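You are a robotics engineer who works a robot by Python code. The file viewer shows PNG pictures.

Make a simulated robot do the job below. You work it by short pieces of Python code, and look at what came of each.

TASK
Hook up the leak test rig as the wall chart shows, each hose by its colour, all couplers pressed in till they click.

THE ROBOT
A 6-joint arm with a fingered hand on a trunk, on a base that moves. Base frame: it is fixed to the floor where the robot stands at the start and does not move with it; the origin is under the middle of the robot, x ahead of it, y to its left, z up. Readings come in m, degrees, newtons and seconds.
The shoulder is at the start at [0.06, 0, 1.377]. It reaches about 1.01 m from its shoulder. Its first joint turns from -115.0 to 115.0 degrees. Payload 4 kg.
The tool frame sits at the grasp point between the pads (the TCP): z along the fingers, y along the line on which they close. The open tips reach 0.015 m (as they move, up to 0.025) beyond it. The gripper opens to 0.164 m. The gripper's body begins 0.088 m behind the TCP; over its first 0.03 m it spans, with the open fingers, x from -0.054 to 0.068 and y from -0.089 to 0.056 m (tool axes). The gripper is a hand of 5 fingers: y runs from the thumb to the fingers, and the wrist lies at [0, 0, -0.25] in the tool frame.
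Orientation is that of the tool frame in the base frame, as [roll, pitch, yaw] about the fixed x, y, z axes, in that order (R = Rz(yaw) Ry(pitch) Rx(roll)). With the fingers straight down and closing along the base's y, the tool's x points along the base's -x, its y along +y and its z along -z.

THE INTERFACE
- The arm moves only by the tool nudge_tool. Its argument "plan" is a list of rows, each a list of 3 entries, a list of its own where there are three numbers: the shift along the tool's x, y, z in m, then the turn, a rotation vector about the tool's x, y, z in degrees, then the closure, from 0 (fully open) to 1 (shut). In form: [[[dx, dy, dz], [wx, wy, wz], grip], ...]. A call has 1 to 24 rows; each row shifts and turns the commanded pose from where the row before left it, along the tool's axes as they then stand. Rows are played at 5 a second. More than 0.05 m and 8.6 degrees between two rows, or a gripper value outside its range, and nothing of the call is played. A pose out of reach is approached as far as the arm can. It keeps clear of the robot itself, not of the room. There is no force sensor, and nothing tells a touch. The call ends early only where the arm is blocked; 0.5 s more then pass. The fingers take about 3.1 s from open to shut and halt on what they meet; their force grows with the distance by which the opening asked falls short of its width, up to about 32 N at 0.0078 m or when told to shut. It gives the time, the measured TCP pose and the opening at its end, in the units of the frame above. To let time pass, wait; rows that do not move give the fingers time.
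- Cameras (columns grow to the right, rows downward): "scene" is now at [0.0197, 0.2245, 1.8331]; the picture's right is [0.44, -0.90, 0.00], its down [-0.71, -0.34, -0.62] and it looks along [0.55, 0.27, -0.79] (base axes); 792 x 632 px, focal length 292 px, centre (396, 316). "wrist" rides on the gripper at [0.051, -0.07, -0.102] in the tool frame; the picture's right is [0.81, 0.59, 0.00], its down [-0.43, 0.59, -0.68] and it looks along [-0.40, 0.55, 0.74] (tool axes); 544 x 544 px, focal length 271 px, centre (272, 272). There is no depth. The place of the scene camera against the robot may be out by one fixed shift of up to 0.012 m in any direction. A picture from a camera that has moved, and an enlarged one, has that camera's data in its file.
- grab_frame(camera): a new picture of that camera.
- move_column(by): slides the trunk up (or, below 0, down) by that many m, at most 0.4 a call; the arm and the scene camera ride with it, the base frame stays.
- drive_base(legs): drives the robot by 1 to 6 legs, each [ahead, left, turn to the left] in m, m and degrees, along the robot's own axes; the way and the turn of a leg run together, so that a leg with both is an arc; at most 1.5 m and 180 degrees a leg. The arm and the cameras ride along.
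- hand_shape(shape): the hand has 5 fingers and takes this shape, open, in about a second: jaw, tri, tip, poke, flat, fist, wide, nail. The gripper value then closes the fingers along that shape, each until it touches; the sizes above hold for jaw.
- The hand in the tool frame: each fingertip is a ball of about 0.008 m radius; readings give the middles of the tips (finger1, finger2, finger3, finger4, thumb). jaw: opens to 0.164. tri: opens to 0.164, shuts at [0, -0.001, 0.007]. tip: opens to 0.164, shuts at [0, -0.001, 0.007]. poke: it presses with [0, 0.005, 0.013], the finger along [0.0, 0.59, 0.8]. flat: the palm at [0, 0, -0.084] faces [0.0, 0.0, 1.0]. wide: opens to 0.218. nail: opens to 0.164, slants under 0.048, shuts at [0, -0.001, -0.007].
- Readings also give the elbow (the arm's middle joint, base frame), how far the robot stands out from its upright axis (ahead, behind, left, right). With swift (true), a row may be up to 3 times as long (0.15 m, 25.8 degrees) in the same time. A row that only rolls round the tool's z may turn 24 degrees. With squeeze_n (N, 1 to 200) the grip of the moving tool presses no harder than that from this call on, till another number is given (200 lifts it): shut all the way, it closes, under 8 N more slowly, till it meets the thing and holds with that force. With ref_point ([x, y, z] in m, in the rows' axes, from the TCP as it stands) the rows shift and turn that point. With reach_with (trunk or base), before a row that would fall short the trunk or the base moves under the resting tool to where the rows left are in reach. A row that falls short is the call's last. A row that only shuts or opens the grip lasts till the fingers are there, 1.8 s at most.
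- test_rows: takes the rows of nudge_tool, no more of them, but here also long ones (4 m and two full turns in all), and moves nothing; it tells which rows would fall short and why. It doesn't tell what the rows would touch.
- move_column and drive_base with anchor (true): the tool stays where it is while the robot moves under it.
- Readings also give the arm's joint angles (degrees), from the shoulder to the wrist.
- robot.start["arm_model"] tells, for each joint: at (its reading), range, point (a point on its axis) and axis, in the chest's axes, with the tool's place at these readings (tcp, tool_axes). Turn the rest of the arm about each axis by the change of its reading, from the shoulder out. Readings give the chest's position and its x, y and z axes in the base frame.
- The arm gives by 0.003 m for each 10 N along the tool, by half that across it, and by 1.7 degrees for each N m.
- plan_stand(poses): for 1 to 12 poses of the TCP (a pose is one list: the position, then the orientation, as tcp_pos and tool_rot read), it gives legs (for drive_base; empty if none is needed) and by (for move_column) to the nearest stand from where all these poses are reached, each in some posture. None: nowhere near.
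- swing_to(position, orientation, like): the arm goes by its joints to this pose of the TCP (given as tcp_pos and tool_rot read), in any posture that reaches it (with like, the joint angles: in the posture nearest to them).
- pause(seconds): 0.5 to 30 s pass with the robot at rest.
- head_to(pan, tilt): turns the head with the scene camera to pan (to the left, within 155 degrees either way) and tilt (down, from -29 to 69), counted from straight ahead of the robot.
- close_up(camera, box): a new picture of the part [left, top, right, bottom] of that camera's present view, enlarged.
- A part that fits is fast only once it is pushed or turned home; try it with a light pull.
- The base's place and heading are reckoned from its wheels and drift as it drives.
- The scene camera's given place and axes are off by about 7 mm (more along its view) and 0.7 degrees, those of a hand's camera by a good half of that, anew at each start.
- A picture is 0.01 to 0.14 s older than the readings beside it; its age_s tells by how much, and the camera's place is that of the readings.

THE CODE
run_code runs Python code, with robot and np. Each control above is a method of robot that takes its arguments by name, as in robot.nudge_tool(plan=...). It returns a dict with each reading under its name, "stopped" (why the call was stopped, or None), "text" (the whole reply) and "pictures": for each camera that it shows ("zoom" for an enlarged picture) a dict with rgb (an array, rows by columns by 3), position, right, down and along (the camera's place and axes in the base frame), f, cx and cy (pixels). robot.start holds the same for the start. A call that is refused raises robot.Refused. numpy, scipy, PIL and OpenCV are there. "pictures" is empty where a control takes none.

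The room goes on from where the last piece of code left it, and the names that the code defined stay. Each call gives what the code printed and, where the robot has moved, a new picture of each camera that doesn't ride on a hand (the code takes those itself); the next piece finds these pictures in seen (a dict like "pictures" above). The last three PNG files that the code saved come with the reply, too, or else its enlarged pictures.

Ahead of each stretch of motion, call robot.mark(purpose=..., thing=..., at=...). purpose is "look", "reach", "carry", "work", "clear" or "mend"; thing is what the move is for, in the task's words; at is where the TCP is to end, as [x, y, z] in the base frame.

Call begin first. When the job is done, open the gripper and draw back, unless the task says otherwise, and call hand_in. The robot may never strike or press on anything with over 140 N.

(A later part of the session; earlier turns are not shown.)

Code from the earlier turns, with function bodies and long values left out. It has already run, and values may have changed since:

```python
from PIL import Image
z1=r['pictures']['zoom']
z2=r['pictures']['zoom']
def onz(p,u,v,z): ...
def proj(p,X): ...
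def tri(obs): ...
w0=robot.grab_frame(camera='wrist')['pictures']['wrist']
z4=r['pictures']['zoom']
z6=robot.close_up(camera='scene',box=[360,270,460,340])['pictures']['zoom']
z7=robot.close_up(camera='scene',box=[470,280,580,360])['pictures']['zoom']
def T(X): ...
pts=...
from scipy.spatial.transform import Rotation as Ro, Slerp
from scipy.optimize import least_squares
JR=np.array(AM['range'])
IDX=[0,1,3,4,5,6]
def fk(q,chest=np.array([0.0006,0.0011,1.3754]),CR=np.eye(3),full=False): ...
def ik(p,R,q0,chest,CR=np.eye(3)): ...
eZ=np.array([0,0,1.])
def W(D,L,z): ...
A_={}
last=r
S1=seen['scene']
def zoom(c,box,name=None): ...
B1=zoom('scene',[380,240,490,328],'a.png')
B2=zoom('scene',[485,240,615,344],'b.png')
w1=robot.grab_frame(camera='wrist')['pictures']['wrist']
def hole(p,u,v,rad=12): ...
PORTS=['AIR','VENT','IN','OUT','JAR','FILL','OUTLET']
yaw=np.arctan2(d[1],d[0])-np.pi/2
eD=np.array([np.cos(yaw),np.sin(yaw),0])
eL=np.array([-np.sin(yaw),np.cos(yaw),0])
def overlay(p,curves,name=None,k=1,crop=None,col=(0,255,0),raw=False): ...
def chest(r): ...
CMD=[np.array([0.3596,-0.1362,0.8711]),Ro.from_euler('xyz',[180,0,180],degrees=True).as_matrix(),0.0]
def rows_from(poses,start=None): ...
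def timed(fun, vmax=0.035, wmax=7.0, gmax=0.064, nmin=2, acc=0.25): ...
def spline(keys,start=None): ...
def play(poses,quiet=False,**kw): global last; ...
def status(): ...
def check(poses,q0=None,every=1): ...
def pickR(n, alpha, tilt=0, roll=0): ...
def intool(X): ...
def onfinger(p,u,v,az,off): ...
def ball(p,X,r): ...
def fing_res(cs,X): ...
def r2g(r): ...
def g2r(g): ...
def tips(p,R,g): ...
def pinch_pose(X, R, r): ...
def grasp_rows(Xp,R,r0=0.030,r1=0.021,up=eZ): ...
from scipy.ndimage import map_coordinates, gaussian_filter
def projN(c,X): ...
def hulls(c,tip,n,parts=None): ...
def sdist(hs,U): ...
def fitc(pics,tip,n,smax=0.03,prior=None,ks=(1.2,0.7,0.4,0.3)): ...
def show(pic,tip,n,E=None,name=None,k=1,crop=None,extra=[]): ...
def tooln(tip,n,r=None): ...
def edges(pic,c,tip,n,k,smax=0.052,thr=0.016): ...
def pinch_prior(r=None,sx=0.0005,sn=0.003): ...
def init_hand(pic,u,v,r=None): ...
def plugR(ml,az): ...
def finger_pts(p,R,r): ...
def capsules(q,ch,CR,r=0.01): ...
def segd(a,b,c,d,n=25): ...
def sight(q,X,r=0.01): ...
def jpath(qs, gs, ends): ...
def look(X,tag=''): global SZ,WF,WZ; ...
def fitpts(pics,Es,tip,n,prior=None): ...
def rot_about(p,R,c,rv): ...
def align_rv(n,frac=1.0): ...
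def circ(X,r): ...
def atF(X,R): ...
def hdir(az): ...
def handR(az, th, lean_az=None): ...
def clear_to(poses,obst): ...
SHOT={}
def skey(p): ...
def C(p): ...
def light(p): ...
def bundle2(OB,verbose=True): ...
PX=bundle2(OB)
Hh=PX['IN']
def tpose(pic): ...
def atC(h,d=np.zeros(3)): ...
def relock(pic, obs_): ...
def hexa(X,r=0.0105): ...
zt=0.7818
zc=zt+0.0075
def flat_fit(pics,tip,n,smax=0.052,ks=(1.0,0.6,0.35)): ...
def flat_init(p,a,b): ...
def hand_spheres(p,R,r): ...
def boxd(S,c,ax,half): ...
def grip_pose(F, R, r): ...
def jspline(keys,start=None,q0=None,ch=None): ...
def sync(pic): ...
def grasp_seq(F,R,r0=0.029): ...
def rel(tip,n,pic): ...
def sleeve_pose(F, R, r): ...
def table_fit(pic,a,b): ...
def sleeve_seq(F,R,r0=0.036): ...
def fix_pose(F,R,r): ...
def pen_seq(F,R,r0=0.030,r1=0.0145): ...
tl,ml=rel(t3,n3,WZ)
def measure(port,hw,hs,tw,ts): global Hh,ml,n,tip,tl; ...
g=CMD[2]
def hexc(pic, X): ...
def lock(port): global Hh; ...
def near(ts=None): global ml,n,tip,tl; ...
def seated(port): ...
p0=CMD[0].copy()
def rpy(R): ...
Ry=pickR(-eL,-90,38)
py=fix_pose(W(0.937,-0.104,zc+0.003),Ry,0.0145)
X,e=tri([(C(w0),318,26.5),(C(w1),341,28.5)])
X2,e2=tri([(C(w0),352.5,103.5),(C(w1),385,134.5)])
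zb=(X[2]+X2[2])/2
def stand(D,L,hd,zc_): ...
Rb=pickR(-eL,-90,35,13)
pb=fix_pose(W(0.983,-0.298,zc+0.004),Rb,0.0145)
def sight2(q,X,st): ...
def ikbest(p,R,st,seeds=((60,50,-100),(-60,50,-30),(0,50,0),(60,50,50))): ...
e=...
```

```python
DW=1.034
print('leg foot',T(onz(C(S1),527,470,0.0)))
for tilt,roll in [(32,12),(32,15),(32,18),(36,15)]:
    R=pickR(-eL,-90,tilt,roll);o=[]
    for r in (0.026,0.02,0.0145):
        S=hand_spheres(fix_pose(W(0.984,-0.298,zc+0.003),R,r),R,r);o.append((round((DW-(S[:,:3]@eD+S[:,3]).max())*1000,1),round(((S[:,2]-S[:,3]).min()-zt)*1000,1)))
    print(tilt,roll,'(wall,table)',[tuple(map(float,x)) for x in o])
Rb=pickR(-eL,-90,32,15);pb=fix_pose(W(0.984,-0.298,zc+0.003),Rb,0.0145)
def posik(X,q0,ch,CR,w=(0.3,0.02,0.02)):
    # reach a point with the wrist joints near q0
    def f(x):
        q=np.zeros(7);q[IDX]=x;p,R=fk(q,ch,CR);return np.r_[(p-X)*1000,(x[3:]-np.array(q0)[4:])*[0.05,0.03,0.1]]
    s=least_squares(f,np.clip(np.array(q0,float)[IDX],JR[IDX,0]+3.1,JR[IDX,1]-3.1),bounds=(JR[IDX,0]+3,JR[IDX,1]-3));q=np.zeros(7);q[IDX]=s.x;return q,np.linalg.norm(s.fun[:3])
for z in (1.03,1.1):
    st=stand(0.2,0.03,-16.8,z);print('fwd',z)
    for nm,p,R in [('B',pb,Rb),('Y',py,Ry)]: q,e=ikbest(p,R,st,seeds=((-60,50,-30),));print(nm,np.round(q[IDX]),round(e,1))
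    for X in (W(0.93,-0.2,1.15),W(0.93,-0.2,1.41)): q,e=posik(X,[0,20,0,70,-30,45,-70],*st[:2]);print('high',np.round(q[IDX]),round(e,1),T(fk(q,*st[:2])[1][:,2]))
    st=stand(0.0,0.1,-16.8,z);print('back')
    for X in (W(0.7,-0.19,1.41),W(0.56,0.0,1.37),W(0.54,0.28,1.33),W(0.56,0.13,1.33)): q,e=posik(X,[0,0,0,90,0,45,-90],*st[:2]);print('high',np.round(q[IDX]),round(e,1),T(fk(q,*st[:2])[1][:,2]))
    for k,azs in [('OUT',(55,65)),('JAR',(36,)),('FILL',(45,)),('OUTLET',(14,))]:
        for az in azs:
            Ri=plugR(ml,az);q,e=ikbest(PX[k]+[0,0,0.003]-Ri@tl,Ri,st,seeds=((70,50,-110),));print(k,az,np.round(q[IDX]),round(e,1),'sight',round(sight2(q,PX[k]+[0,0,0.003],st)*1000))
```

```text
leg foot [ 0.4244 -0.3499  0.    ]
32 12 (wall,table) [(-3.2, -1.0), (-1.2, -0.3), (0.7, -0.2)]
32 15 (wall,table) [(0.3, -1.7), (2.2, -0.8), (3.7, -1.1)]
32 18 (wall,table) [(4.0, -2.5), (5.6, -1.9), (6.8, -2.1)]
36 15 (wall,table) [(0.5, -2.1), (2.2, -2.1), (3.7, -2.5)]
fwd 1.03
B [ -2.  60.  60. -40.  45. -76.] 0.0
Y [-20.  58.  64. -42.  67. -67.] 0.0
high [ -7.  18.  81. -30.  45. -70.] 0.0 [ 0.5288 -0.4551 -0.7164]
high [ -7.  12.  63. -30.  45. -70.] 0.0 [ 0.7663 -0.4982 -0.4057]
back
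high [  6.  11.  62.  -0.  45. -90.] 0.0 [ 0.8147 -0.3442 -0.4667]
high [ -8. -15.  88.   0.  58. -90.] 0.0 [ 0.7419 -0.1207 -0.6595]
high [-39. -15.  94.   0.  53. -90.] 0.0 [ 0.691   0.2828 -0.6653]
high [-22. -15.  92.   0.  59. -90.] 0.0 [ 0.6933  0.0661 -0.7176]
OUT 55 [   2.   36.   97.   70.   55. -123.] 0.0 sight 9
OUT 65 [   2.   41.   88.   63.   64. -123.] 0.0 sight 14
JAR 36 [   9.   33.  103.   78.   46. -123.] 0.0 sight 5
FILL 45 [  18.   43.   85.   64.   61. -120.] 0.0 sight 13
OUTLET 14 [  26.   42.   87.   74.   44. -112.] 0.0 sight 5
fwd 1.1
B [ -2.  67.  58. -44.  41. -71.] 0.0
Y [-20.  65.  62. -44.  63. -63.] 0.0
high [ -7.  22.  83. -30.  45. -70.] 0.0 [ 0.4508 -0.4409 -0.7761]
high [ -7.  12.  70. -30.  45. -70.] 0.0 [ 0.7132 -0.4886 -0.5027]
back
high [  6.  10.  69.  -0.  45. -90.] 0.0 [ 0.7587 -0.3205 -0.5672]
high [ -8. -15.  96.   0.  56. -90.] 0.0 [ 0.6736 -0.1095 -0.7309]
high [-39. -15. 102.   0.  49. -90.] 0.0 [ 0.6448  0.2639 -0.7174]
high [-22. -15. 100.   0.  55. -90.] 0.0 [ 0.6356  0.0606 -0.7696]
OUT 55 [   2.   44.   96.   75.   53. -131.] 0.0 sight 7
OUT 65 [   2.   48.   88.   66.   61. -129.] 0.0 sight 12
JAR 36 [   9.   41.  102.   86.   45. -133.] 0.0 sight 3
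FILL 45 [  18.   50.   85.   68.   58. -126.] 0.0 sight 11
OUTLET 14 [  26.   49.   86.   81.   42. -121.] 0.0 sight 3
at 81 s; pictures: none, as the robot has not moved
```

```python
sync(WZ);p0=CMD[0].copy();R0=CMD[1].copy();back=-hdir(68)
pre=[(p0-[0,0,0.001],R0,r2g(0.0145)),(p0+back*0.001+[0,0,0.001],R0,r2g(0.018)),(p0+back*0.003+[0,0,0.005],R0,r2g(0.021))]
pend=W(0.70,-0.275,0.95)
keys=[(p0+back*0.022+W(-0.012,0,0.03),R0,r2g(0.026)),(W(0.615,0.19,0.965),handR(45,36),r2g(0.026),[-22,20,0,110,45,35,-90]),(W(0.62,-0.08,0.975),pickR(hdir(-60),-90,25,15)@Ro.from_euler('z',-35,degrees=True).as_matrix(),r2g(0.026),[-5,20,0,110,-10,35,-70]),(pend,Rb,r2g(0.026),[0,25,0,100,-40,45,-70])]
f=jspline(keys,start=pre[-1]);path=timed(f,vmax=0.04,wmax=8.2);check(path,every=2);print(len(path))
```

```text
sync shift mm [-0.1 -1.2 -0.2] cam-vs-reading [ 0.2  0.4 -0. ] [-0.37 -0.21 -0.12]
0 [0.7035 0.2598 0.8827] [ -26.   39.   93.   76.   44. -117.] 0.0 0.83
2 [0.6692 0.2406 0.9198] [ -26.   30.  101.   71.   43. -111.] 0.0 0.78
4 [0.6335 0.2188 0.9457] [-28.  19. 109.  57.  36. -85.] 0.0 0.78
6 [0.6142 0.1847 0.9642] [-30.  12. 113.  37.  29. -63.] 0.0 0.78
8 [0.6138 0.1576 0.9617] [-29.  11. 113.  26.  29. -69.] 0.0 0.78
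10 [0.6156 0.1302 0.9608] [-28.  10. 113.  17.  30. -77.] 0.0 0.78
12 [0.6181 0.102  0.961 ] [-27.  10. 113.   9.  30. -86.] 0.0 0.78
14 [0.6206 0.0723 0.962 ] [-25.   9. 113.   2.  31. -97.] 0.0 0.78
16 [0.6228 0.0403 0.9639] [ -24.    9.  113.   -5.   32. -108.] 0.0 0.78
18 [0.6241 0.0046 0.9667] [ -22.    9.  113.  -12.   33. -119.] 0.0 0.78
20 [ 0.6234 -0.0402  0.971 ] [ -19.    9.  113.  -19.   34. -130.] 0.0 0.78
22 [ 0.6242 -0.1122  0.9773] [ -15.   10.  111.  -29.   37. -131.] 0.0 0.78
24 [ 0.6516 -0.169   0.9762] [ -11.   17.  103.  -34.   41. -116.] 0.0 0.78
26 [ 0.674  -0.2105  0.9699] [  -9.   23.   96.  -37.   44. -101.] 0.0 0.78
28 [ 0.6904 -0.2468  0.9602] [ -6.  28.  90. -38.  46. -87.] 0.0 0.78
30 [ 0.6992 -0.2721  0.9512] [ -5.  32.  85. -39.  48. -76.] 0.0 0.78
31 [ 0.7   -0.275  0.95 ] [ -5.  32.  85. -39.  48. -75.] 0.0 0.78
32
at 81 s; pictures: none, as the robot has not moved
```

```python
def via(X,qa,qb,s,g,ch=None,dq=(0,0,0)):
    ch=ch or chest(last);q0=np.array(qa)+(np.array(qb)-np.array(qa))*s;q0[4:]+=dq
    def f(x): q=q0.copy();q[[0,1,3]]=x;return (fk(q,*ch)[0]-X)*1000
    lo,hi=JR[[0,1,3],0]+2,JR[[0,1,3],1]-2
    r=least_squares(f,np.clip(q0[[0,1,3]],lo+.1,hi-.1),bounds=(lo,hi));q=q0.copy();q[[0,1,3]]=r.x
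    if np.linalg.norm(r.fun)>1: print('via short by',round(np.linalg.norm(r.fun)),'mm at',T(X))
    p,R=fk(q,*ch);return (p,R,g,q)
def qof(p,R,q0=None,ch=None):
    q,e=ik(p,R,last['joint angles'] if q0 is None else q0,*(ch or chest(last)))
    if e>0.5: print('out of reach',e,np.round(q))
    return q
def limits(path,start=None):
    rw=rows_from(path,start);a,b=max(np.linalg.norm(r[0]) for r in rw),max(np.linalg.norm(r[1]) for r in rw);print('rows',len(rw),round(a,3),round(b,2));return a<0.05 and b<8.6
g0=r2g(0.026);k1=(p0+back*0.022+W(-0.012,0,0.03),R0,g0);qa=qof(*k1[:2]);qb=qof(pend,Rb,[0,25,0,100,-40,45,-70])
keys=[k1,via(W(0.635,0.18,0.955),qa,qb,0.2,g0),via(W(0.635,-0.08,0.965),qa,qb,0.68,g0),(pend,Rb,g0,qb)]
path=timed(jspline(keys,start=pre[-1]),vmax=0.042,wmax=8.2);check(path,every=3)
if limits(pre+path) and len(pre+path)<=24:
    robot.mark(purpose='clear',thing='red coupler in AIR',at=[float(x) for x in k1[0]]);play(pre,quiet=True)
    robot.mark(purpose='reach',thing='blue hose, right coupler',at=[float(x) for x in pb]);play(path)
    Z2=zoom('scene',[345,195,545,355],'a.png')
```

```text
0 [0.7033 0.2607 0.8819] [ -26.   39.   93.   76.   44. -117.] 0.0 0.83
3 [0.6523 0.2118 0.9459] [ -24.   25.  103.   63.   45. -112.] 0.0 0.78
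6 [0.6295 0.1001 0.9495] [ -19.   18.  104.   33.   46. -101.] 0.0 0.78
9 [ 0.6322 -0.0202  0.9552] [-14.  16. 103.   9.  47. -92.] 0.0 0.78
12 [ 0.6446 -0.1386  0.9721] [ -9.  18.  99. -14.  47. -84.] 0.0 0.78
15 [ 0.6868 -0.2478  0.9588] [ -6.  29.  88. -34.  48. -76.] 0.0 0.78
17 [ 0.7   -0.275  0.95 ] [ -5.  32.  85. -39.  48. -75.] 0.0 0.78
rows 21 0.04 7.79
t 85.8 tcp [ 0.6988 -0.2751  0.9488] err mm [-1.2 -0.1 -1.2] deg [-0.09  0.02  0.03] gap 0.0367 q [-4.7, 32.3, 0.0, 85.4, -39.4, 47.8, -74.5] chest [0.0014, 0.0018, 1.0308]
 tips r [25.6 25.7 25.9 24.4 26.4] z [6.  6.2 5.8 6.7 5.9] az [ -17.   54.  125. -161.  -91.]
at 86 s; pictures: scene, a.png
```

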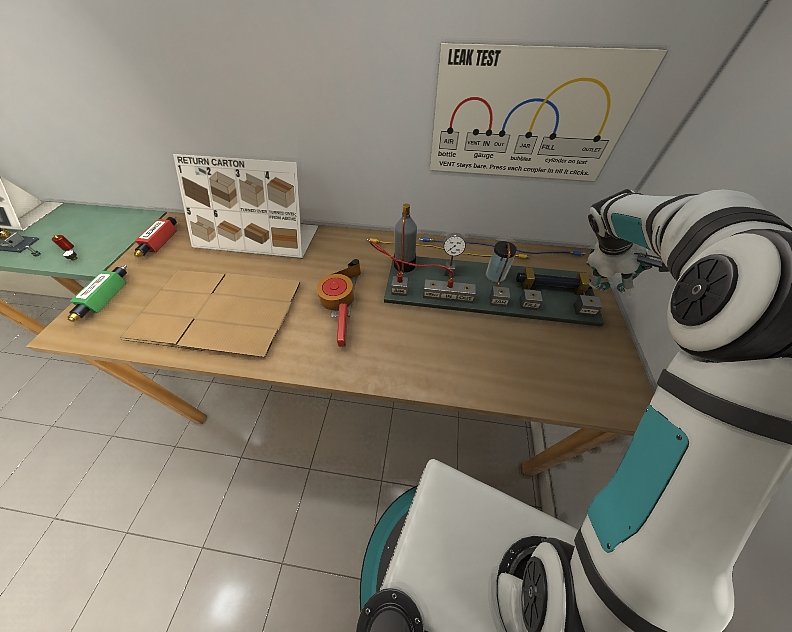

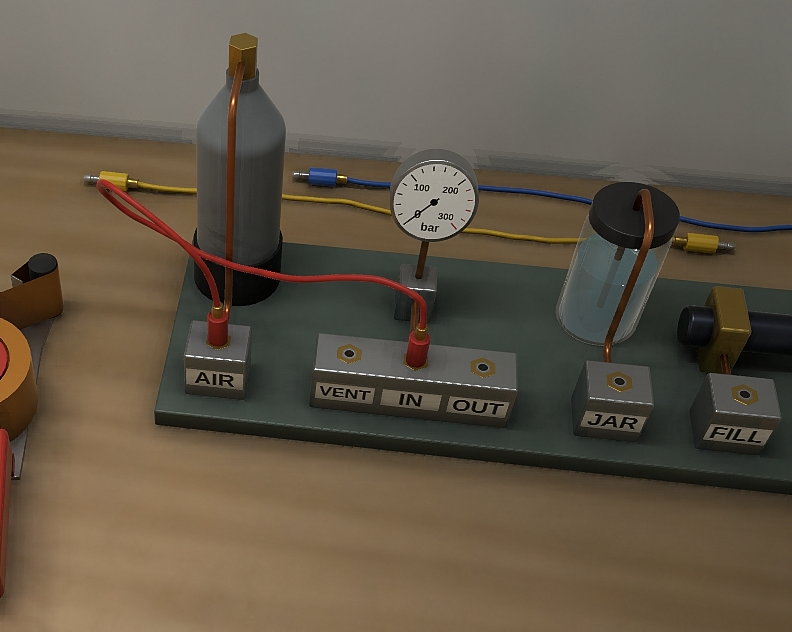

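```python
PX0={k:v.copy() for k,v in PX.items()};TP={k:np.array([v@eD,v@eL,v[2]]) for k,v in PX.items()};ORG=np.zeros(3)
print(last['robot x, y, heading'])
v=0.2*eD
robot.mark(purpose='reach',thing='blue hose, right coupler',at=[float(x) for x in pend+v])
last=robot.drive_base(legs=[[float(v[0]),float(v[1]),0.0]]);print(last['text'])
```

```text
[0.0012, 0.0009, 0.0]
time_s: 88.0
tcp_pos: [0.9424, -0.0032, 0.9472]
tool_rot: [-148.1, 15.0, -163.1]
finger_gap: 0.0367
shape: jaw
fingertips: [[0.0245, -0.0075, 0.006], [0.0153, 0.0207, 0.0062], [-0.0148, 0.0212, 0.0058], [-0.0231, -0.0078, 0.0067], [-0.0003, -0.0264, 0.0059]]
joint angles: [-4.7, 32.4, 0.0, 85.4, -39.4, 47.8, -74.4]
elbow: [0.4764, 0.0755, 1.3096]
trunk travel left (down, up): [-0.559, 0.431]
robot x, y, heading: [0.1947, 0.0558, 0.2]
stands out: [0.801, 0.336, 0.308, 0.308]
chest position: [0.1948, 0.0569, 1.0313]
chest axes: [[1.0, 0.0027, -0.002], [-0.0027, 1.0, -0.001], [0.002, 0.001, 1.0]]
head pan, tilt: [25.8, 51.9]
at 88 s; pictures: scene
```

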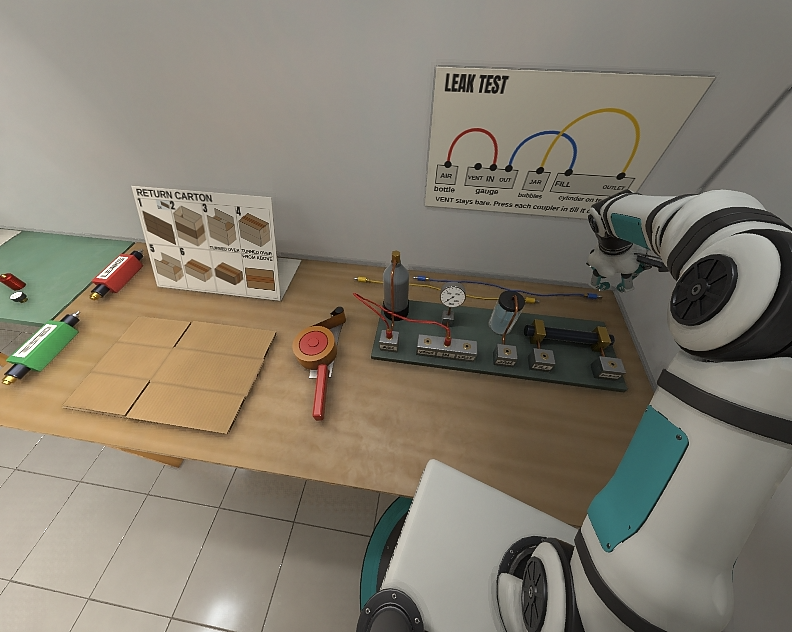

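```python
yaw0=yaw
def register(ports):
    global PX,yaw,eD,eL,XF
    S=robot.grab_frame(camera='scene')['pictures']['scene'];SHOT.pop(skey(S),None);O=[]
    for k in ports:
        u,v=proj(C(S),PX[k]);z=zoom('scene',[u-33,v-26.3,u+33,v+26.3]);u,v=proj(C(z),PX[k])
        g=gaussian_filter(np.asarray(z['rgb']).astype(float),(2,2,0));yl=(g[...,0]-g[...,2])/(g.sum(2)+1);m=np.zeros(yl.shape,bool);m[int(v)-75:int(v)+75,int(u)-75:int(u)+75]=1
        ring=gaussian_filter((yl>0.2)*1.0,22)*gaussian_filter((g.mean(2)<45)*1.0,7)*m;vv,uu=np.unravel_index(ring.argmax(),ring.shape)
        O.append((k,C(z),hole(z,uu,vv,24)))
    c0=np.mean([PX0[k] for k in PORTS],0)
    def xf(x): Q=Ro.from_euler('z',x[3]).as_matrix();return lambda X:Q@(X-c0)+c0+x[:3]
    r=least_squares(lambda x:np.r_[np.concatenate([proj(c,xf(x)(PX0[k]))-h for k,c,h in O]),x[2]/0.0005],np.zeros(4),x_scale=0.001,loss='soft_l1')
    XF=xf(r.x);PX={k:XF(v) for k,v in PX0.items()};yaw=yaw0+r.x[3];eD=np.array([np.cos(yaw),np.sin(yaw),0]); eL=np.array([-np.sin(yaw),np.cos(yaw),0])
    print('shift mm',T(r.x[:3])*1000,'turn',round(np.degrees(r.x[3]),2),'res',np.round(r.fun[:-1].reshape(-1,2),1).tolist())
eD0,eL0=eD.copy(),eL.copy()
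def WT(D,L,z): return XF(D*eD0+L*eL0+z*eZ)
register(['VENT','OUT','JAR','FILL','OUTLET'])
S=seen['scene'];u,v=proj(C(S),WT(0.984,-0.32,zc));Z1=zoom('scene',[u-40,v-35,u+40,v+29])
tipc,nc,Es=flat_fit([Z1],WT(0.9845,-0.3476,zc),-eL,ks=(2,1.2,0.7,0.4));print(T(tipc),T(nc),'expected',T(WT(0.9845,-0.3476,zc)))
show(Z1,tipc,nc,Es[0],'a.png',1,extra=[[WT(1.025,L_,zt) for L_ in (-0.397,-0.2)],[WT(1.034,L_,zt) for L_ in (-0.405,-0.2)]])
WF=robot.grab_frame(camera='wrist')['pictures']['wrist'];sync(WF);overlay(WF,[[WT(1.025,L_,zt) for L_ in np.linspace(-0.397,0,9)],[WT(1.034,-0.405,z_) for z_ in np.linspace(zt,1.0,9)]],'b.png',2)
```

```text
shift mm [-0.7 -1.  -0. ] turn -0.06 res [[-0.1, 0.1], [0.0, -0.2], [0.1, 0.2], [-0.0, 0.1], [-0.0, -0.1]]
[ 0.9832 -0.3468  0.7893] [ 0.0172 -0.9999 -0.0016] expected [ 0.9838 -0.3479  0.7893]
sync shift mm [202.1  -1.4  -3. ] cam-vs-reading [ 1.  -0.6 -0.2] [ 0.07 -0.07  0.2 ]
at 88 s; pictures: a.png, b.png
```

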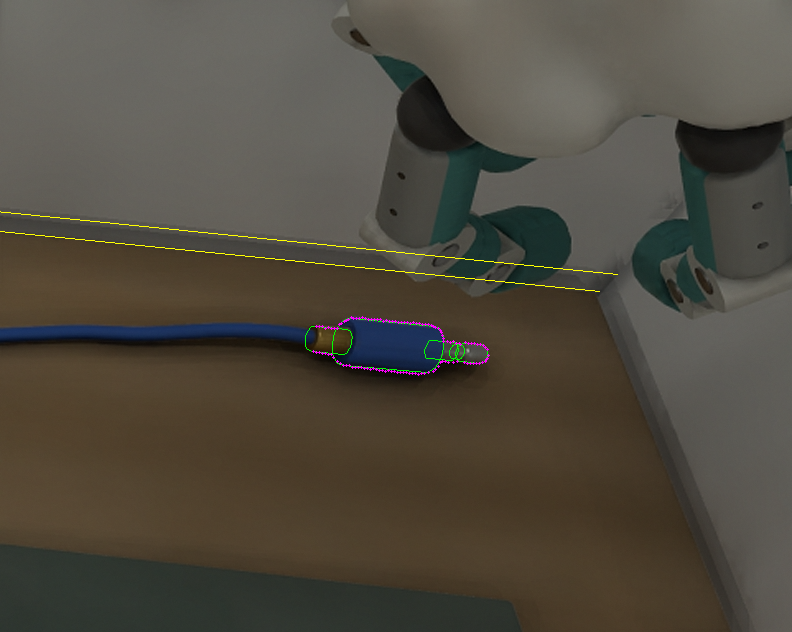

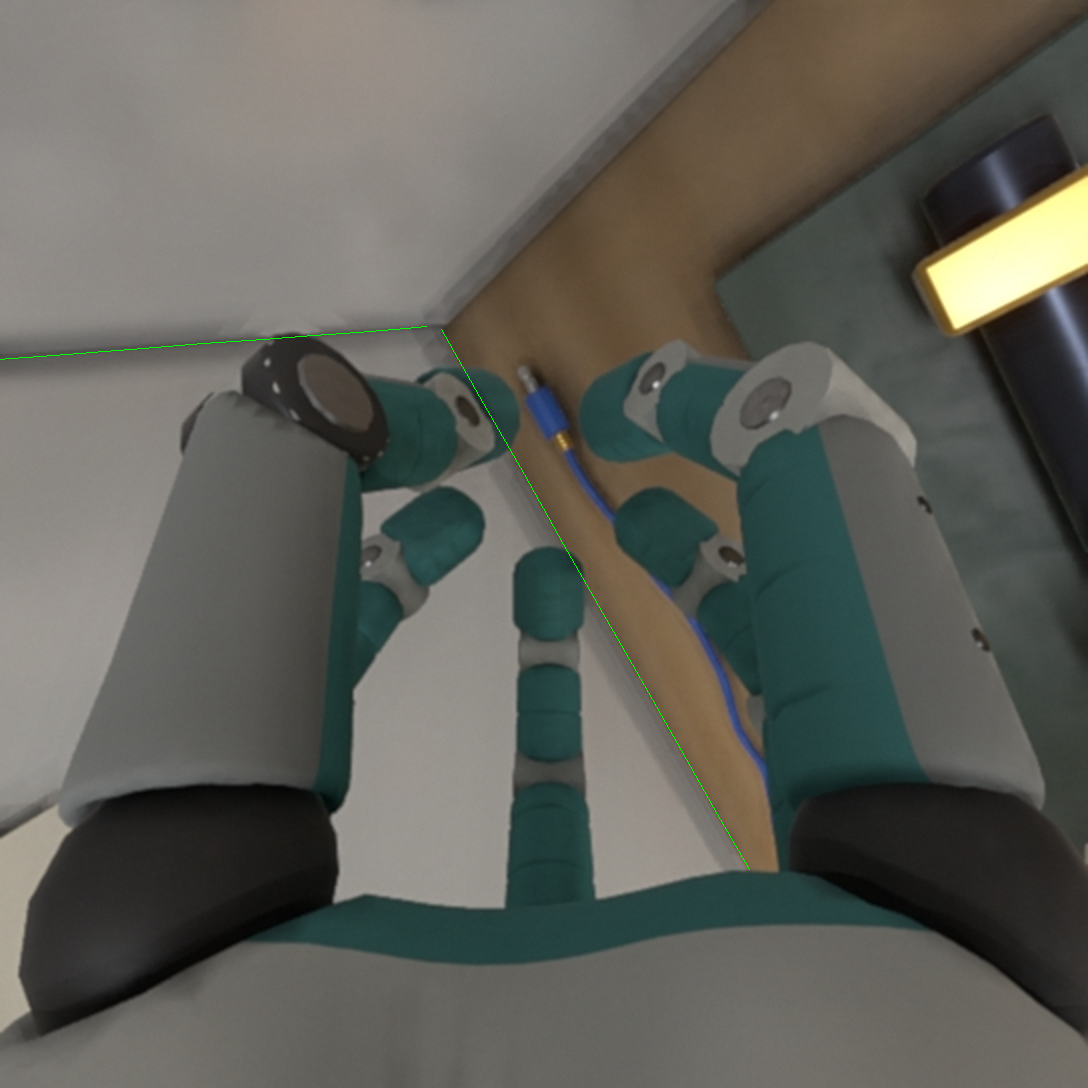

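```python
DW=WT(1.034,-0.3,zt)@eD
def wall(p,R,r): S=hand_spheres(p,R,r);return round((DW-(S[:,:3]@eD+S[:,3]).max())*1000,1),round(((S[:,2]-S[:,3]).min()-zt)*1000,1)
Fc=tipc-nc*0.0495;Fc[2]=zc+0.0035
Rb=pickR(nc,-90,32,15);g0=r2g(0.026)
ph=fix_pose(Fc,Rb,0.026)+W(-0.008,0,0.019)
path=timed(jspline([(ph+W(-0.018,0.003,0.045),Rb,g0),(ph,Rb,g0)]),vmax=0.032);check(path,every=3);print([wall(p,R,0.026) for p,R,g in path])
robot.mark(purpose='reach',thing='blue hose, right coupler',at=[float(x) for x in fix_pose(Fc,Rb,0.0145)])
play(path);look(tipc-nc*0.026)
```

```text
0 [ 0.9057 -0.2781  0.9435] [ -5.  34.  84. -39.  48. -75.] 0.0 0.78
3 [ 0.942  -0.3043  0.8937] [ -3.  44.  75. -40.  46. -75.] 0.0 0.78
6 [ 0.9694 -0.3115  0.8334] [ -3.  53.  68. -41.  44. -74.] 0.0 0.78
7 [ 0.9709 -0.3115  0.8285] [ -3.  54.  67. -41.  44. -74.] 0.0 0.78
[(np.float64(74.4), np.float64(132.7)), (np.float64(65.0), np.float64(122.1)), (np.float64(51.3), np.float64(103.9)), (np.float64(38.1), np.float64(83.0)), (np.float64(25.8), np.float64(60.2)), (np.float64(15.8), np.float64(37.4)), (np.float64(10.7), np.float64(22.7)), (np.float64(9.1), np.float64(17.8))]
t 89.8 tcp [ 0.9707 -0.309   0.8289] err mm [-0.2  2.5  0.4] deg [-0.24 -0.16 -0.06] gap 0.0367 q [-2.9, 52.8, 0.0, 68.5, -41.1, 43.5, -73.7] chest [0.1952, 0.0569, 1.0313]
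 tips r [25.6 25.7 25.9 24.4 26.4] z [6.  6.2 5.8 6.7 5.9] az [ -17.   54.  125. -161.  -91.]
at 90 s; pictures: scene, a.png, b.png, c.png
```

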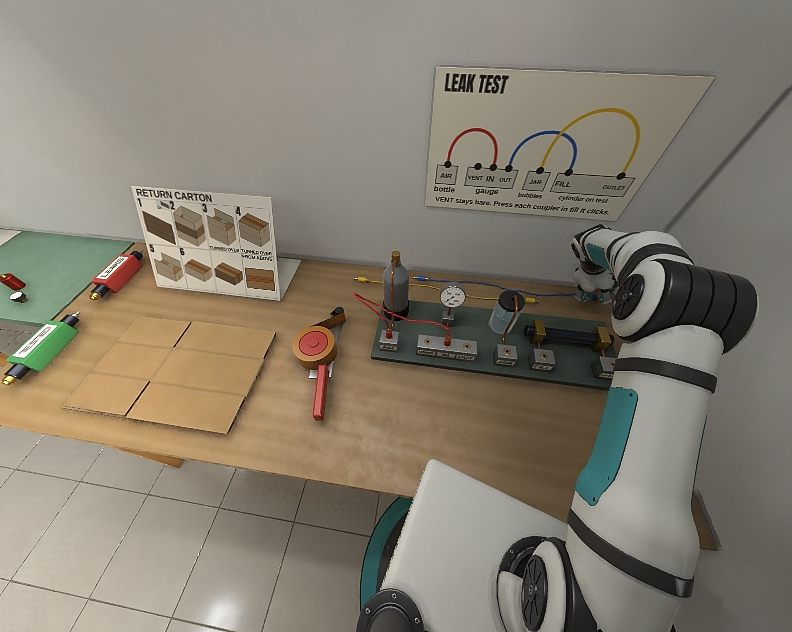

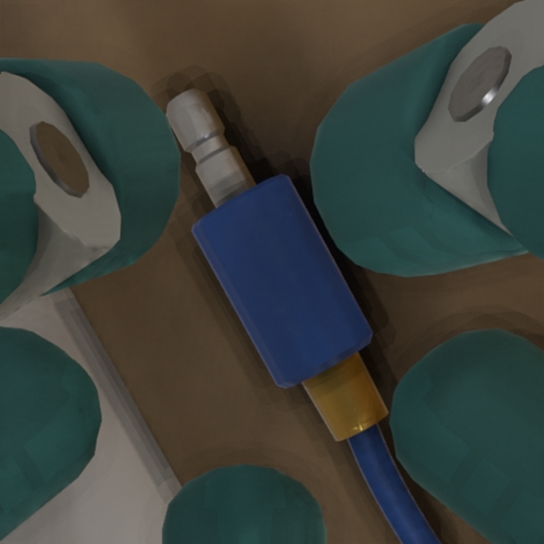

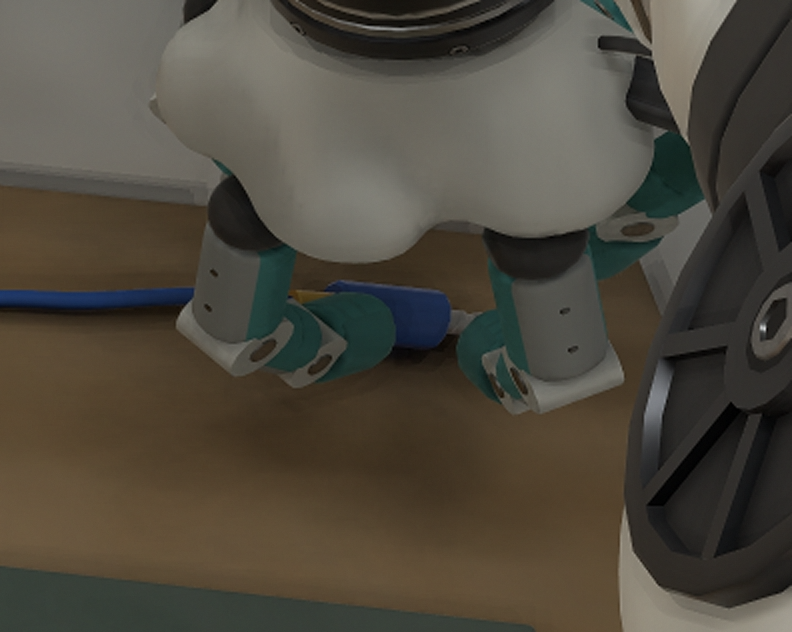

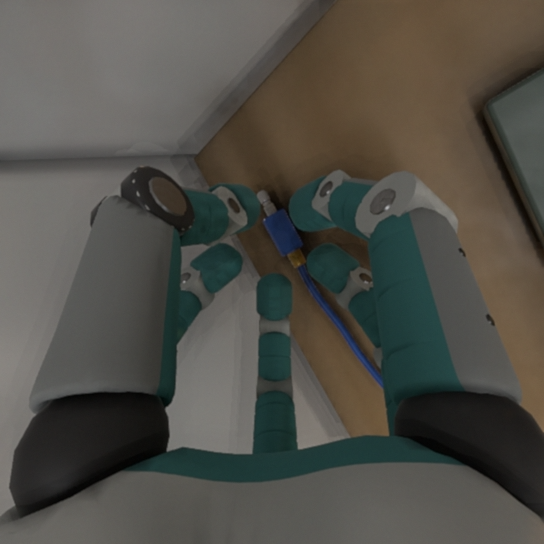

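```python
sync(WZ);t2,n2,E=table_fit(WZ,(184,99),(362,427));show(WZ,t2,n2,E[0],'a.png',2,(130,60,430,470))
edgeD=[onz(C(WZ),u,v,t2[2]-0.0075)@eD for u,v in [(73,290),(125,385),(180,486)]];print('table edge D',np.round(edgeD,4));DW=np.mean(edgeD)+0.009;zt_=t2[2]-0.0075
def pen_seq2(t,n,R,off=(0.0050,0.0040,0.0028),r0=0.026,s=0.0495,xb=0.0007):
    up=-(R[:,2]-n*(R[:,2]@n));up/=np.linalg.norm(up)
    F=lambda o:t-n*s-eZ*(-n[2]*s)*0+up*o/up[2]-R[:,0]*xb
    seq=timed(spline([(fix_pose(F(off[0]),R,r0),R,r2g(r0))]),vmax=0.010)
    rs=np.arange(r0,0.0112,-0.0021);rs=np.linspace(r0,0.0113,len(rs))
    for i in range(1,len(rs)):
        rm=(rs[i]+rs[i-1])/2;seq.append((fix_pose(F(np.interp(rm,[0.012,0.0155,0.021],off[::-1])),R,rm),R,r2g(rs[i])))
    seq+=[(fix_pose(F(off[2]),R,0.0115),R,r2g(0.0113))]*2;return seq
Rb=pickR(n2,-90,32,15);path=pen_seq2(t2,n2,Rb)
print([(round(g2r(g)*1000,1),)+tuple(map(float,wall(p,R,g2r(g)))) for p,R,g in path],zt_-zt)
```

```text
sync shift mm [-2.   2.9  0.7] cam-vs-reading [-1.8  0.4  0.3] [ 0.24 -0.08  0.09]
len 0.0509
coupler [ 0.983  -0.3477  0.789 ] [ 0.0208 -0.9998 -0.002 ] 227
table edge D [1.0229 1.0233 1.0237]
[(26.0, 9.5, 17.0), (26.0, 7.3, 12.6), (26.0, 4.0, 6.0), (26.0, 1.8, 1.7), (26.0, 1.1, 0.2), (np.float64(23.9), 1.8, 1.0), (np.float64(21.8), 2.5, 1.3), (np.float64(19.7), 3.2, 1.6), (np.float64(17.6), 3.7, 1.2), (np.float64(15.5), 4.2, 0.7), (np.float64(13.4), 4.7, -0.1), (np.float64(11.3), 5.2, -0.8), (11.3, 5.1, -1.2), (11.3, 5.1, -1.2)] -0.00028482296247867023
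at 90 s; pictures: a.png
```

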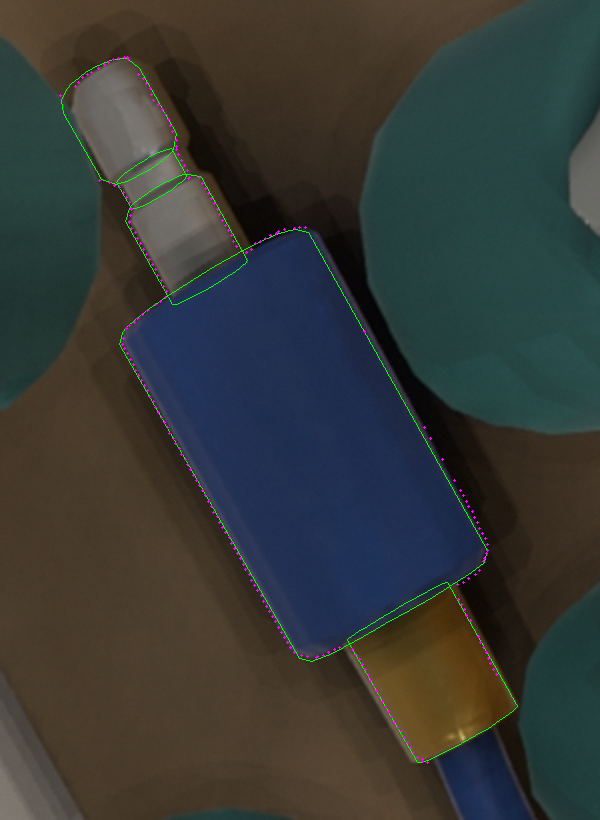

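```python
play(path);print(last['fingertips']);look(t2-n2*0.018)
def hold_fit(tip0,n0,name='a.png'):
    global tl,ml
    t3,n3,E=fitc([WZ],tip0,n0,smax=0.031,ks=(1.0,0.6,0.4,0.3));print(T(t3),T(n3),len(E[0]));tl,ml=rel(t3,n3,WZ);show(WZ,t3,n3,E[0],name,2);return t3,n3
```

```text
t 93.9 tcp [ 0.9819 -0.3038  0.8025] err mm [ 1.8 -2.1  0.1] deg [ 0.29 -0.02 -0.03] gap 0.0103 q [-3.7, 57.0, 0.0, 64.9, -42.2, 43.8, -72.1] chest [0.1952, 0.0569, 1.0313]
 tips r [ 9.  11.2 12.3  6.6  8.9] z [4.2 5.8 6.3 4.3 3.9] az [ -12.   44.  138. -160.  -91.]
[[0.0088, -0.0018, 0.0042], [0.0081, 0.0078, 0.0058], [-0.0091, 0.0083, 0.0063], [-0.0062, -0.0023, 0.0043], [-0.0001, -0.0089, 0.0039]]
at 94 s; pictures: scene, a.png, b.png, c.png
```

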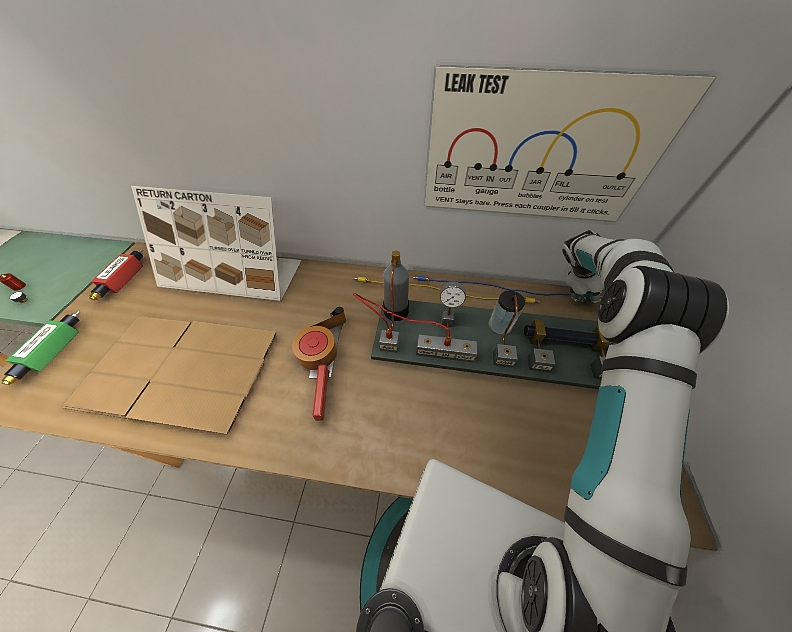

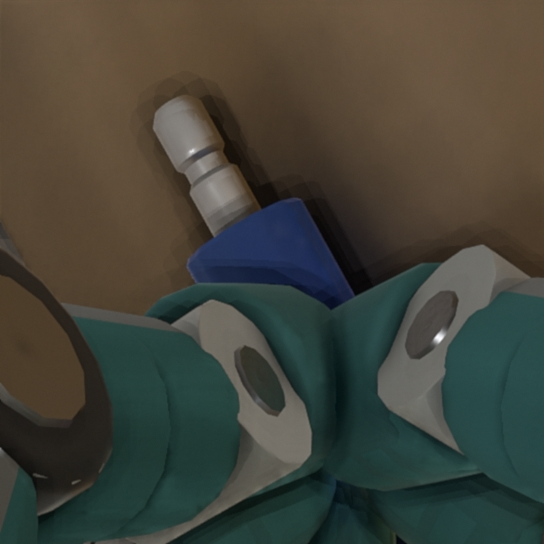

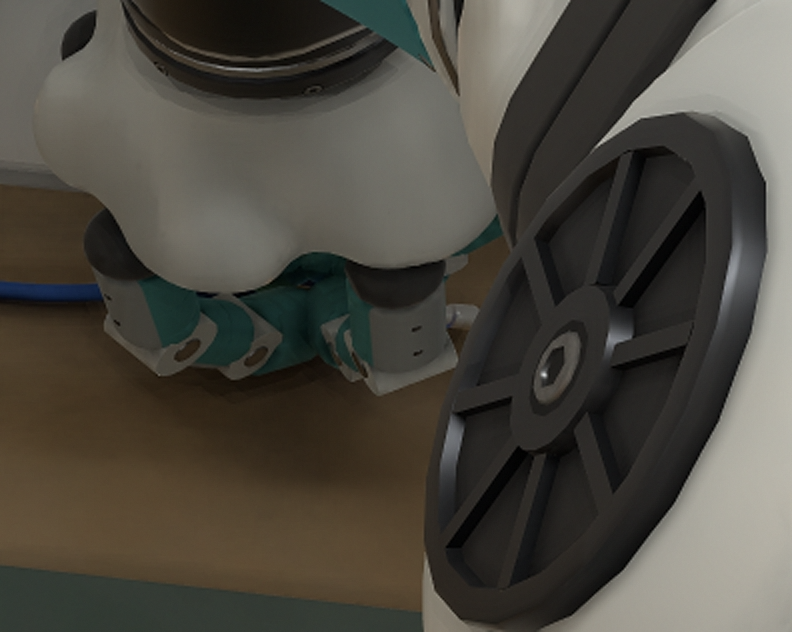

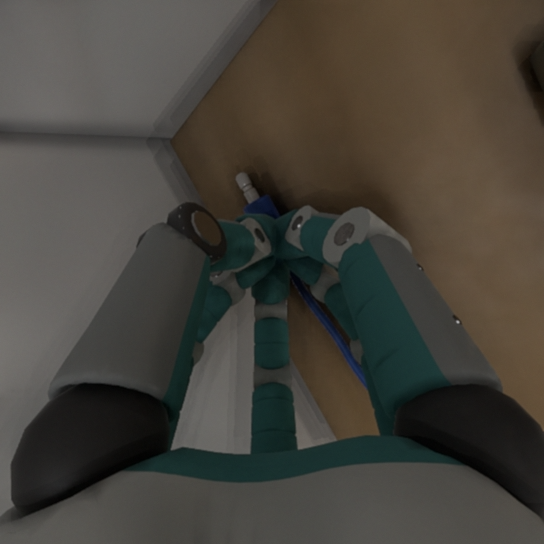

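```python
sync(WZ);X=onz(C(WZ),176,104,zc);X2=onz(C(WZ),290,310,zc);t3,n3=hold_fit(X,(X-X2)/np.linalg.norm(X-X2),'g.png')
g=CMD[2]
robot.mark(purpose='carry',thing='blue hose over the rig to FILL',at=[float(x) for x in PX['FILL']+[0,0,0.05]])
play(timed(spline([(CMD[0]+W(-0.012,0.004,0.03),CMD[1],g)]),vmax=0.011));print(last['fingertips'])
look(CMD[0]+CMD[1]@(tl-ml*0.018));p,R=tpose(WZ);t3,n3=hold_fit(p+R@tl,R@ml)
```

```text
sync shift mm [ 1.7 -3.3 -0.3] cam-vs-reading [-0.1 -1.2 -0.4] [-0.23  0.05 -0.17]
[ 0.9815 -0.3501  0.7925] [ 0.0591 -0.9966 -0.057 ] 175
tip in tool [  3.6 -33.4  31.6] theta 54.0 side -1.4
  finger 1 behind tip 41.7 lateral 4.2 toward palm 3.6 dist 5.5
  finger 2 behind tip 48.5 lateral 3.4 toward palm -3.3 dist 4.7
  finger 3 behind tip 48.2 lateral -13.8 toward palm -4.0 dist 14.4
  finger 4 behind tip 40.9 lateral -10.8 toward palm 3.8 dist 11.4
  finger 5 behind tip 35.9 lateral -4.5 toward palm 8.0 dist 9.2
t 95.6 tcp [ 0.9707 -0.3013  0.8328] err mm [ 1.  -0.3  0.7] deg [ 0.05 -0.09 -0.11] gap 0.0059 q [-3.7, 52.2, 0.0, 69.3, -41.9, 44.1, -72.5] chest [0.1951, 0.0569, 1.0313]
 tips r [12.  12.9 12.8 11.  13.1] z [6.7 6.  6.7 6.7 7.7] az [ -19.   51.  127. -159.  -90.]
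[[0.0113, -0.004, 0.0067], [0.0081, 0.0101, 0.006], [-0.0078, 0.0102, 0.0067], [-0.0103, -0.0039, 0.0067], [0.0, -0.0131, 0.0077]]
[ 0.9713 -0.3475  0.8122] [-0.1569 -0.9836  0.089 ] 116
tip in tool [  2.6 -29.8  41.3] theta 65.3 side 8.5
  finger 1 behind tip 36.2 lateral 14.2 toward palm 20.6 dist 25.1
  finger 2 behind tip 49.6 lateral 13.0 toward palm 15.4 dist 20.2
  finger 3 behind tip 51.8 lateral -2.7 toward palm 14.7 dist 15.0
  finger 4 behind tip 39.5 lateral -7.1 toward palm 20.6 dist 21.8
  finger 5 behind tip 29.3 lateral 1.8 toward palm 23.5 dist 23.6
at 96 s; pictures: scene, b.png, c.png, a.png
```

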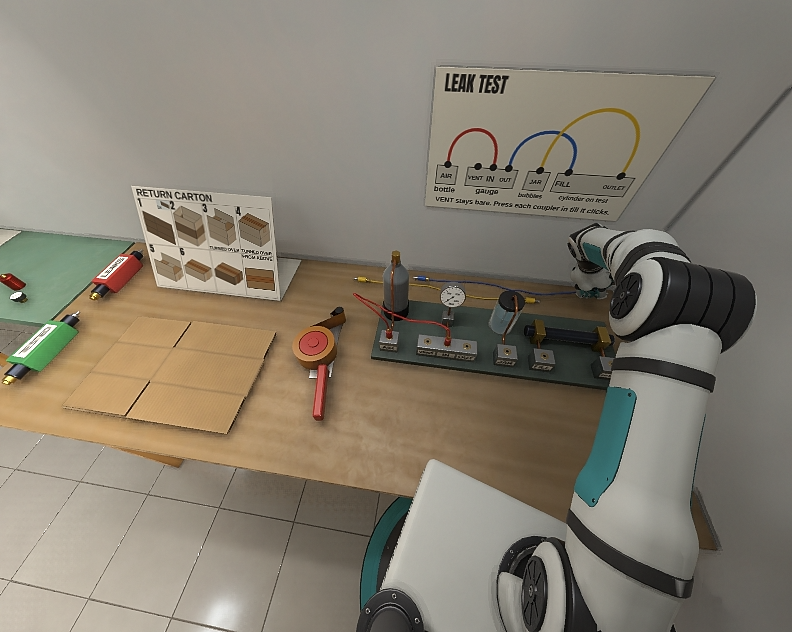

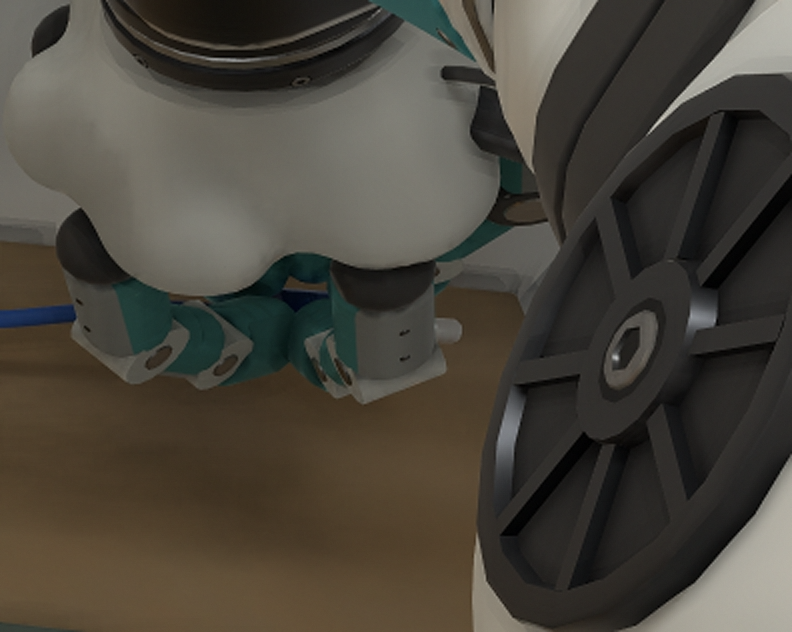

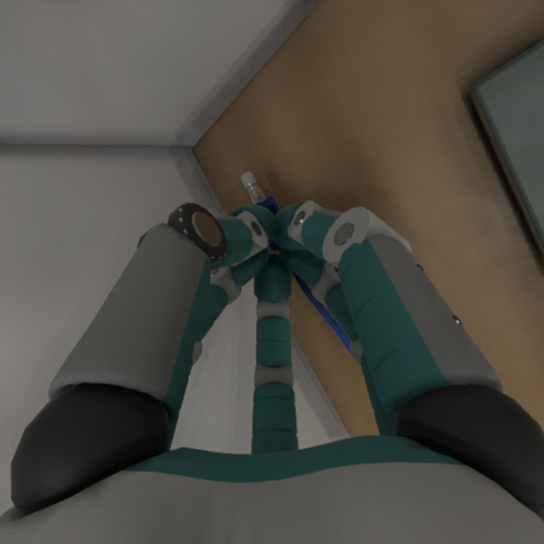

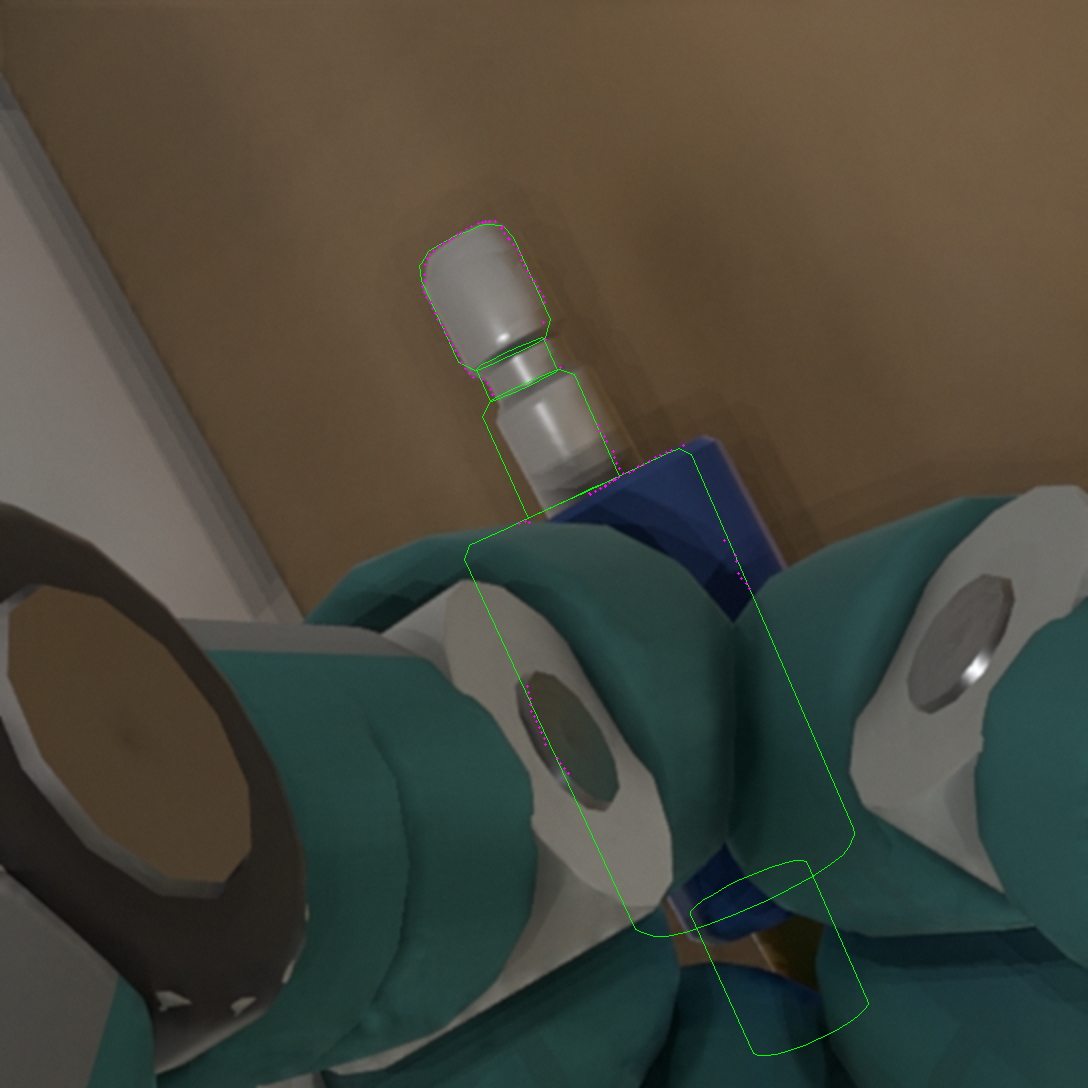

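```python
Ew=np.array([(420,275),(436,245),(487,221),(508,231),(530,272),(549,312),(440,327),(463,368),(497,420),(520,465),(548,514),(586,375),(612,420),(636,467),(560,515),(620,480),(690,442),(718,440),(750,500),(785,566),(668,895),(693,936),(740,938),(790,920),(758,936),(778,972)])/2
p,R=tpose(WZ);t3,n3=fitpts([WZ],[Ew],p+R@np.array([0.002,-0.029,0.041]),R@np.array([0,-0.82,0.57]));tl,ml=rel(t3,n3,WZ);print(T(t3),T(n3));show(WZ,t3,n3,Ew,'a.png',2)
show(SZ,t3,n3,None,'b.png',2,(100,200,520,420))
```

```text
rms mm 0.26
tip in tool [  4.  -31.2  36.2] theta 62.2 side 2.2
  finger 1 behind tip 37.5 lateral 8.8 toward palm 13.5 dist 16.1
  finger 2 behind tip 50.4 lateral 6.1 toward palm 7.5 dist 9.7
  finger 3 behind tip 50.8 lateral -9.8 toward palm 6.9 dist 12.0
  finger 4 behind tip 38.4 lateral -12.8 toward palm 13.4 dist 18.5
  finger 5 behind tip 29.4 lateral -2.8 toward palm 16.8 dist 17.1
[ 0.9687 -0.346   0.8167] [-0.0378 -0.9971  0.0668]
at 96 s; pictures: a.png, b.png
```

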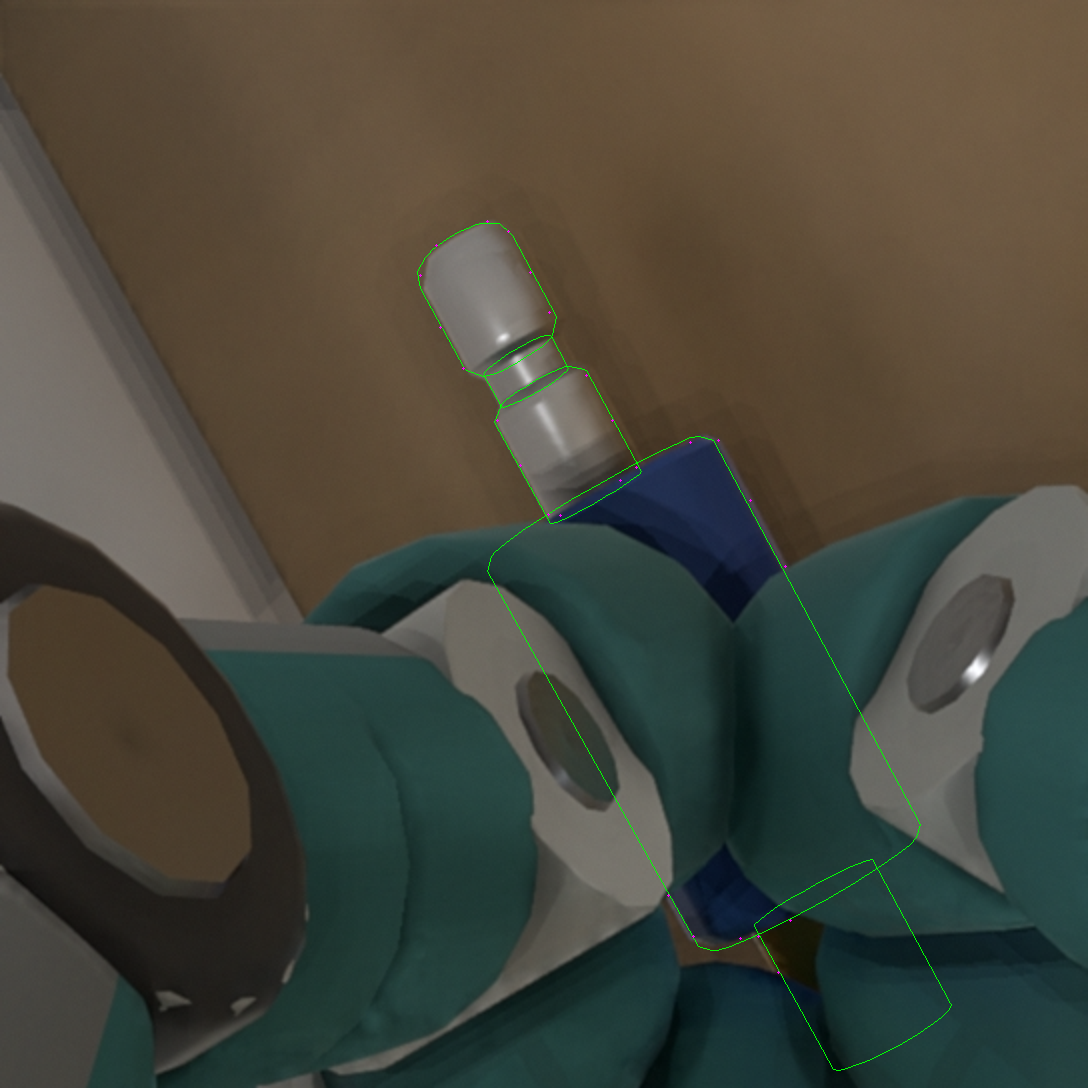

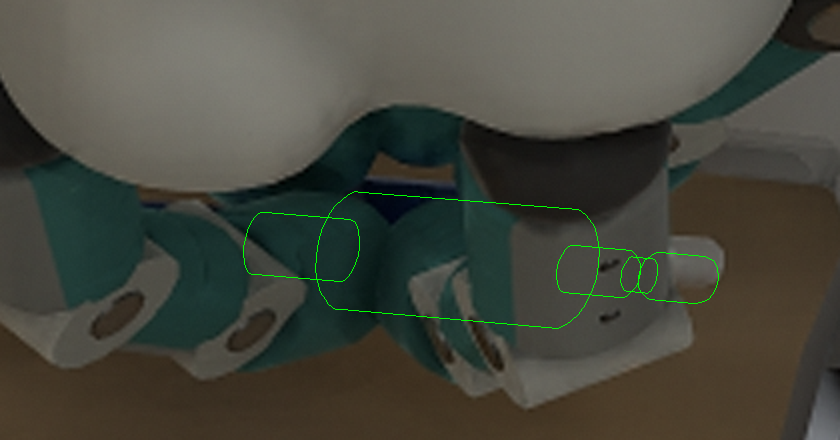

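```python
import inspect
Xc=CMD[0]+CMD[1]@(tl*0.5)
look(Xc)
```

```text
at 96 s; pictures: a.png, b.png, c.png
```

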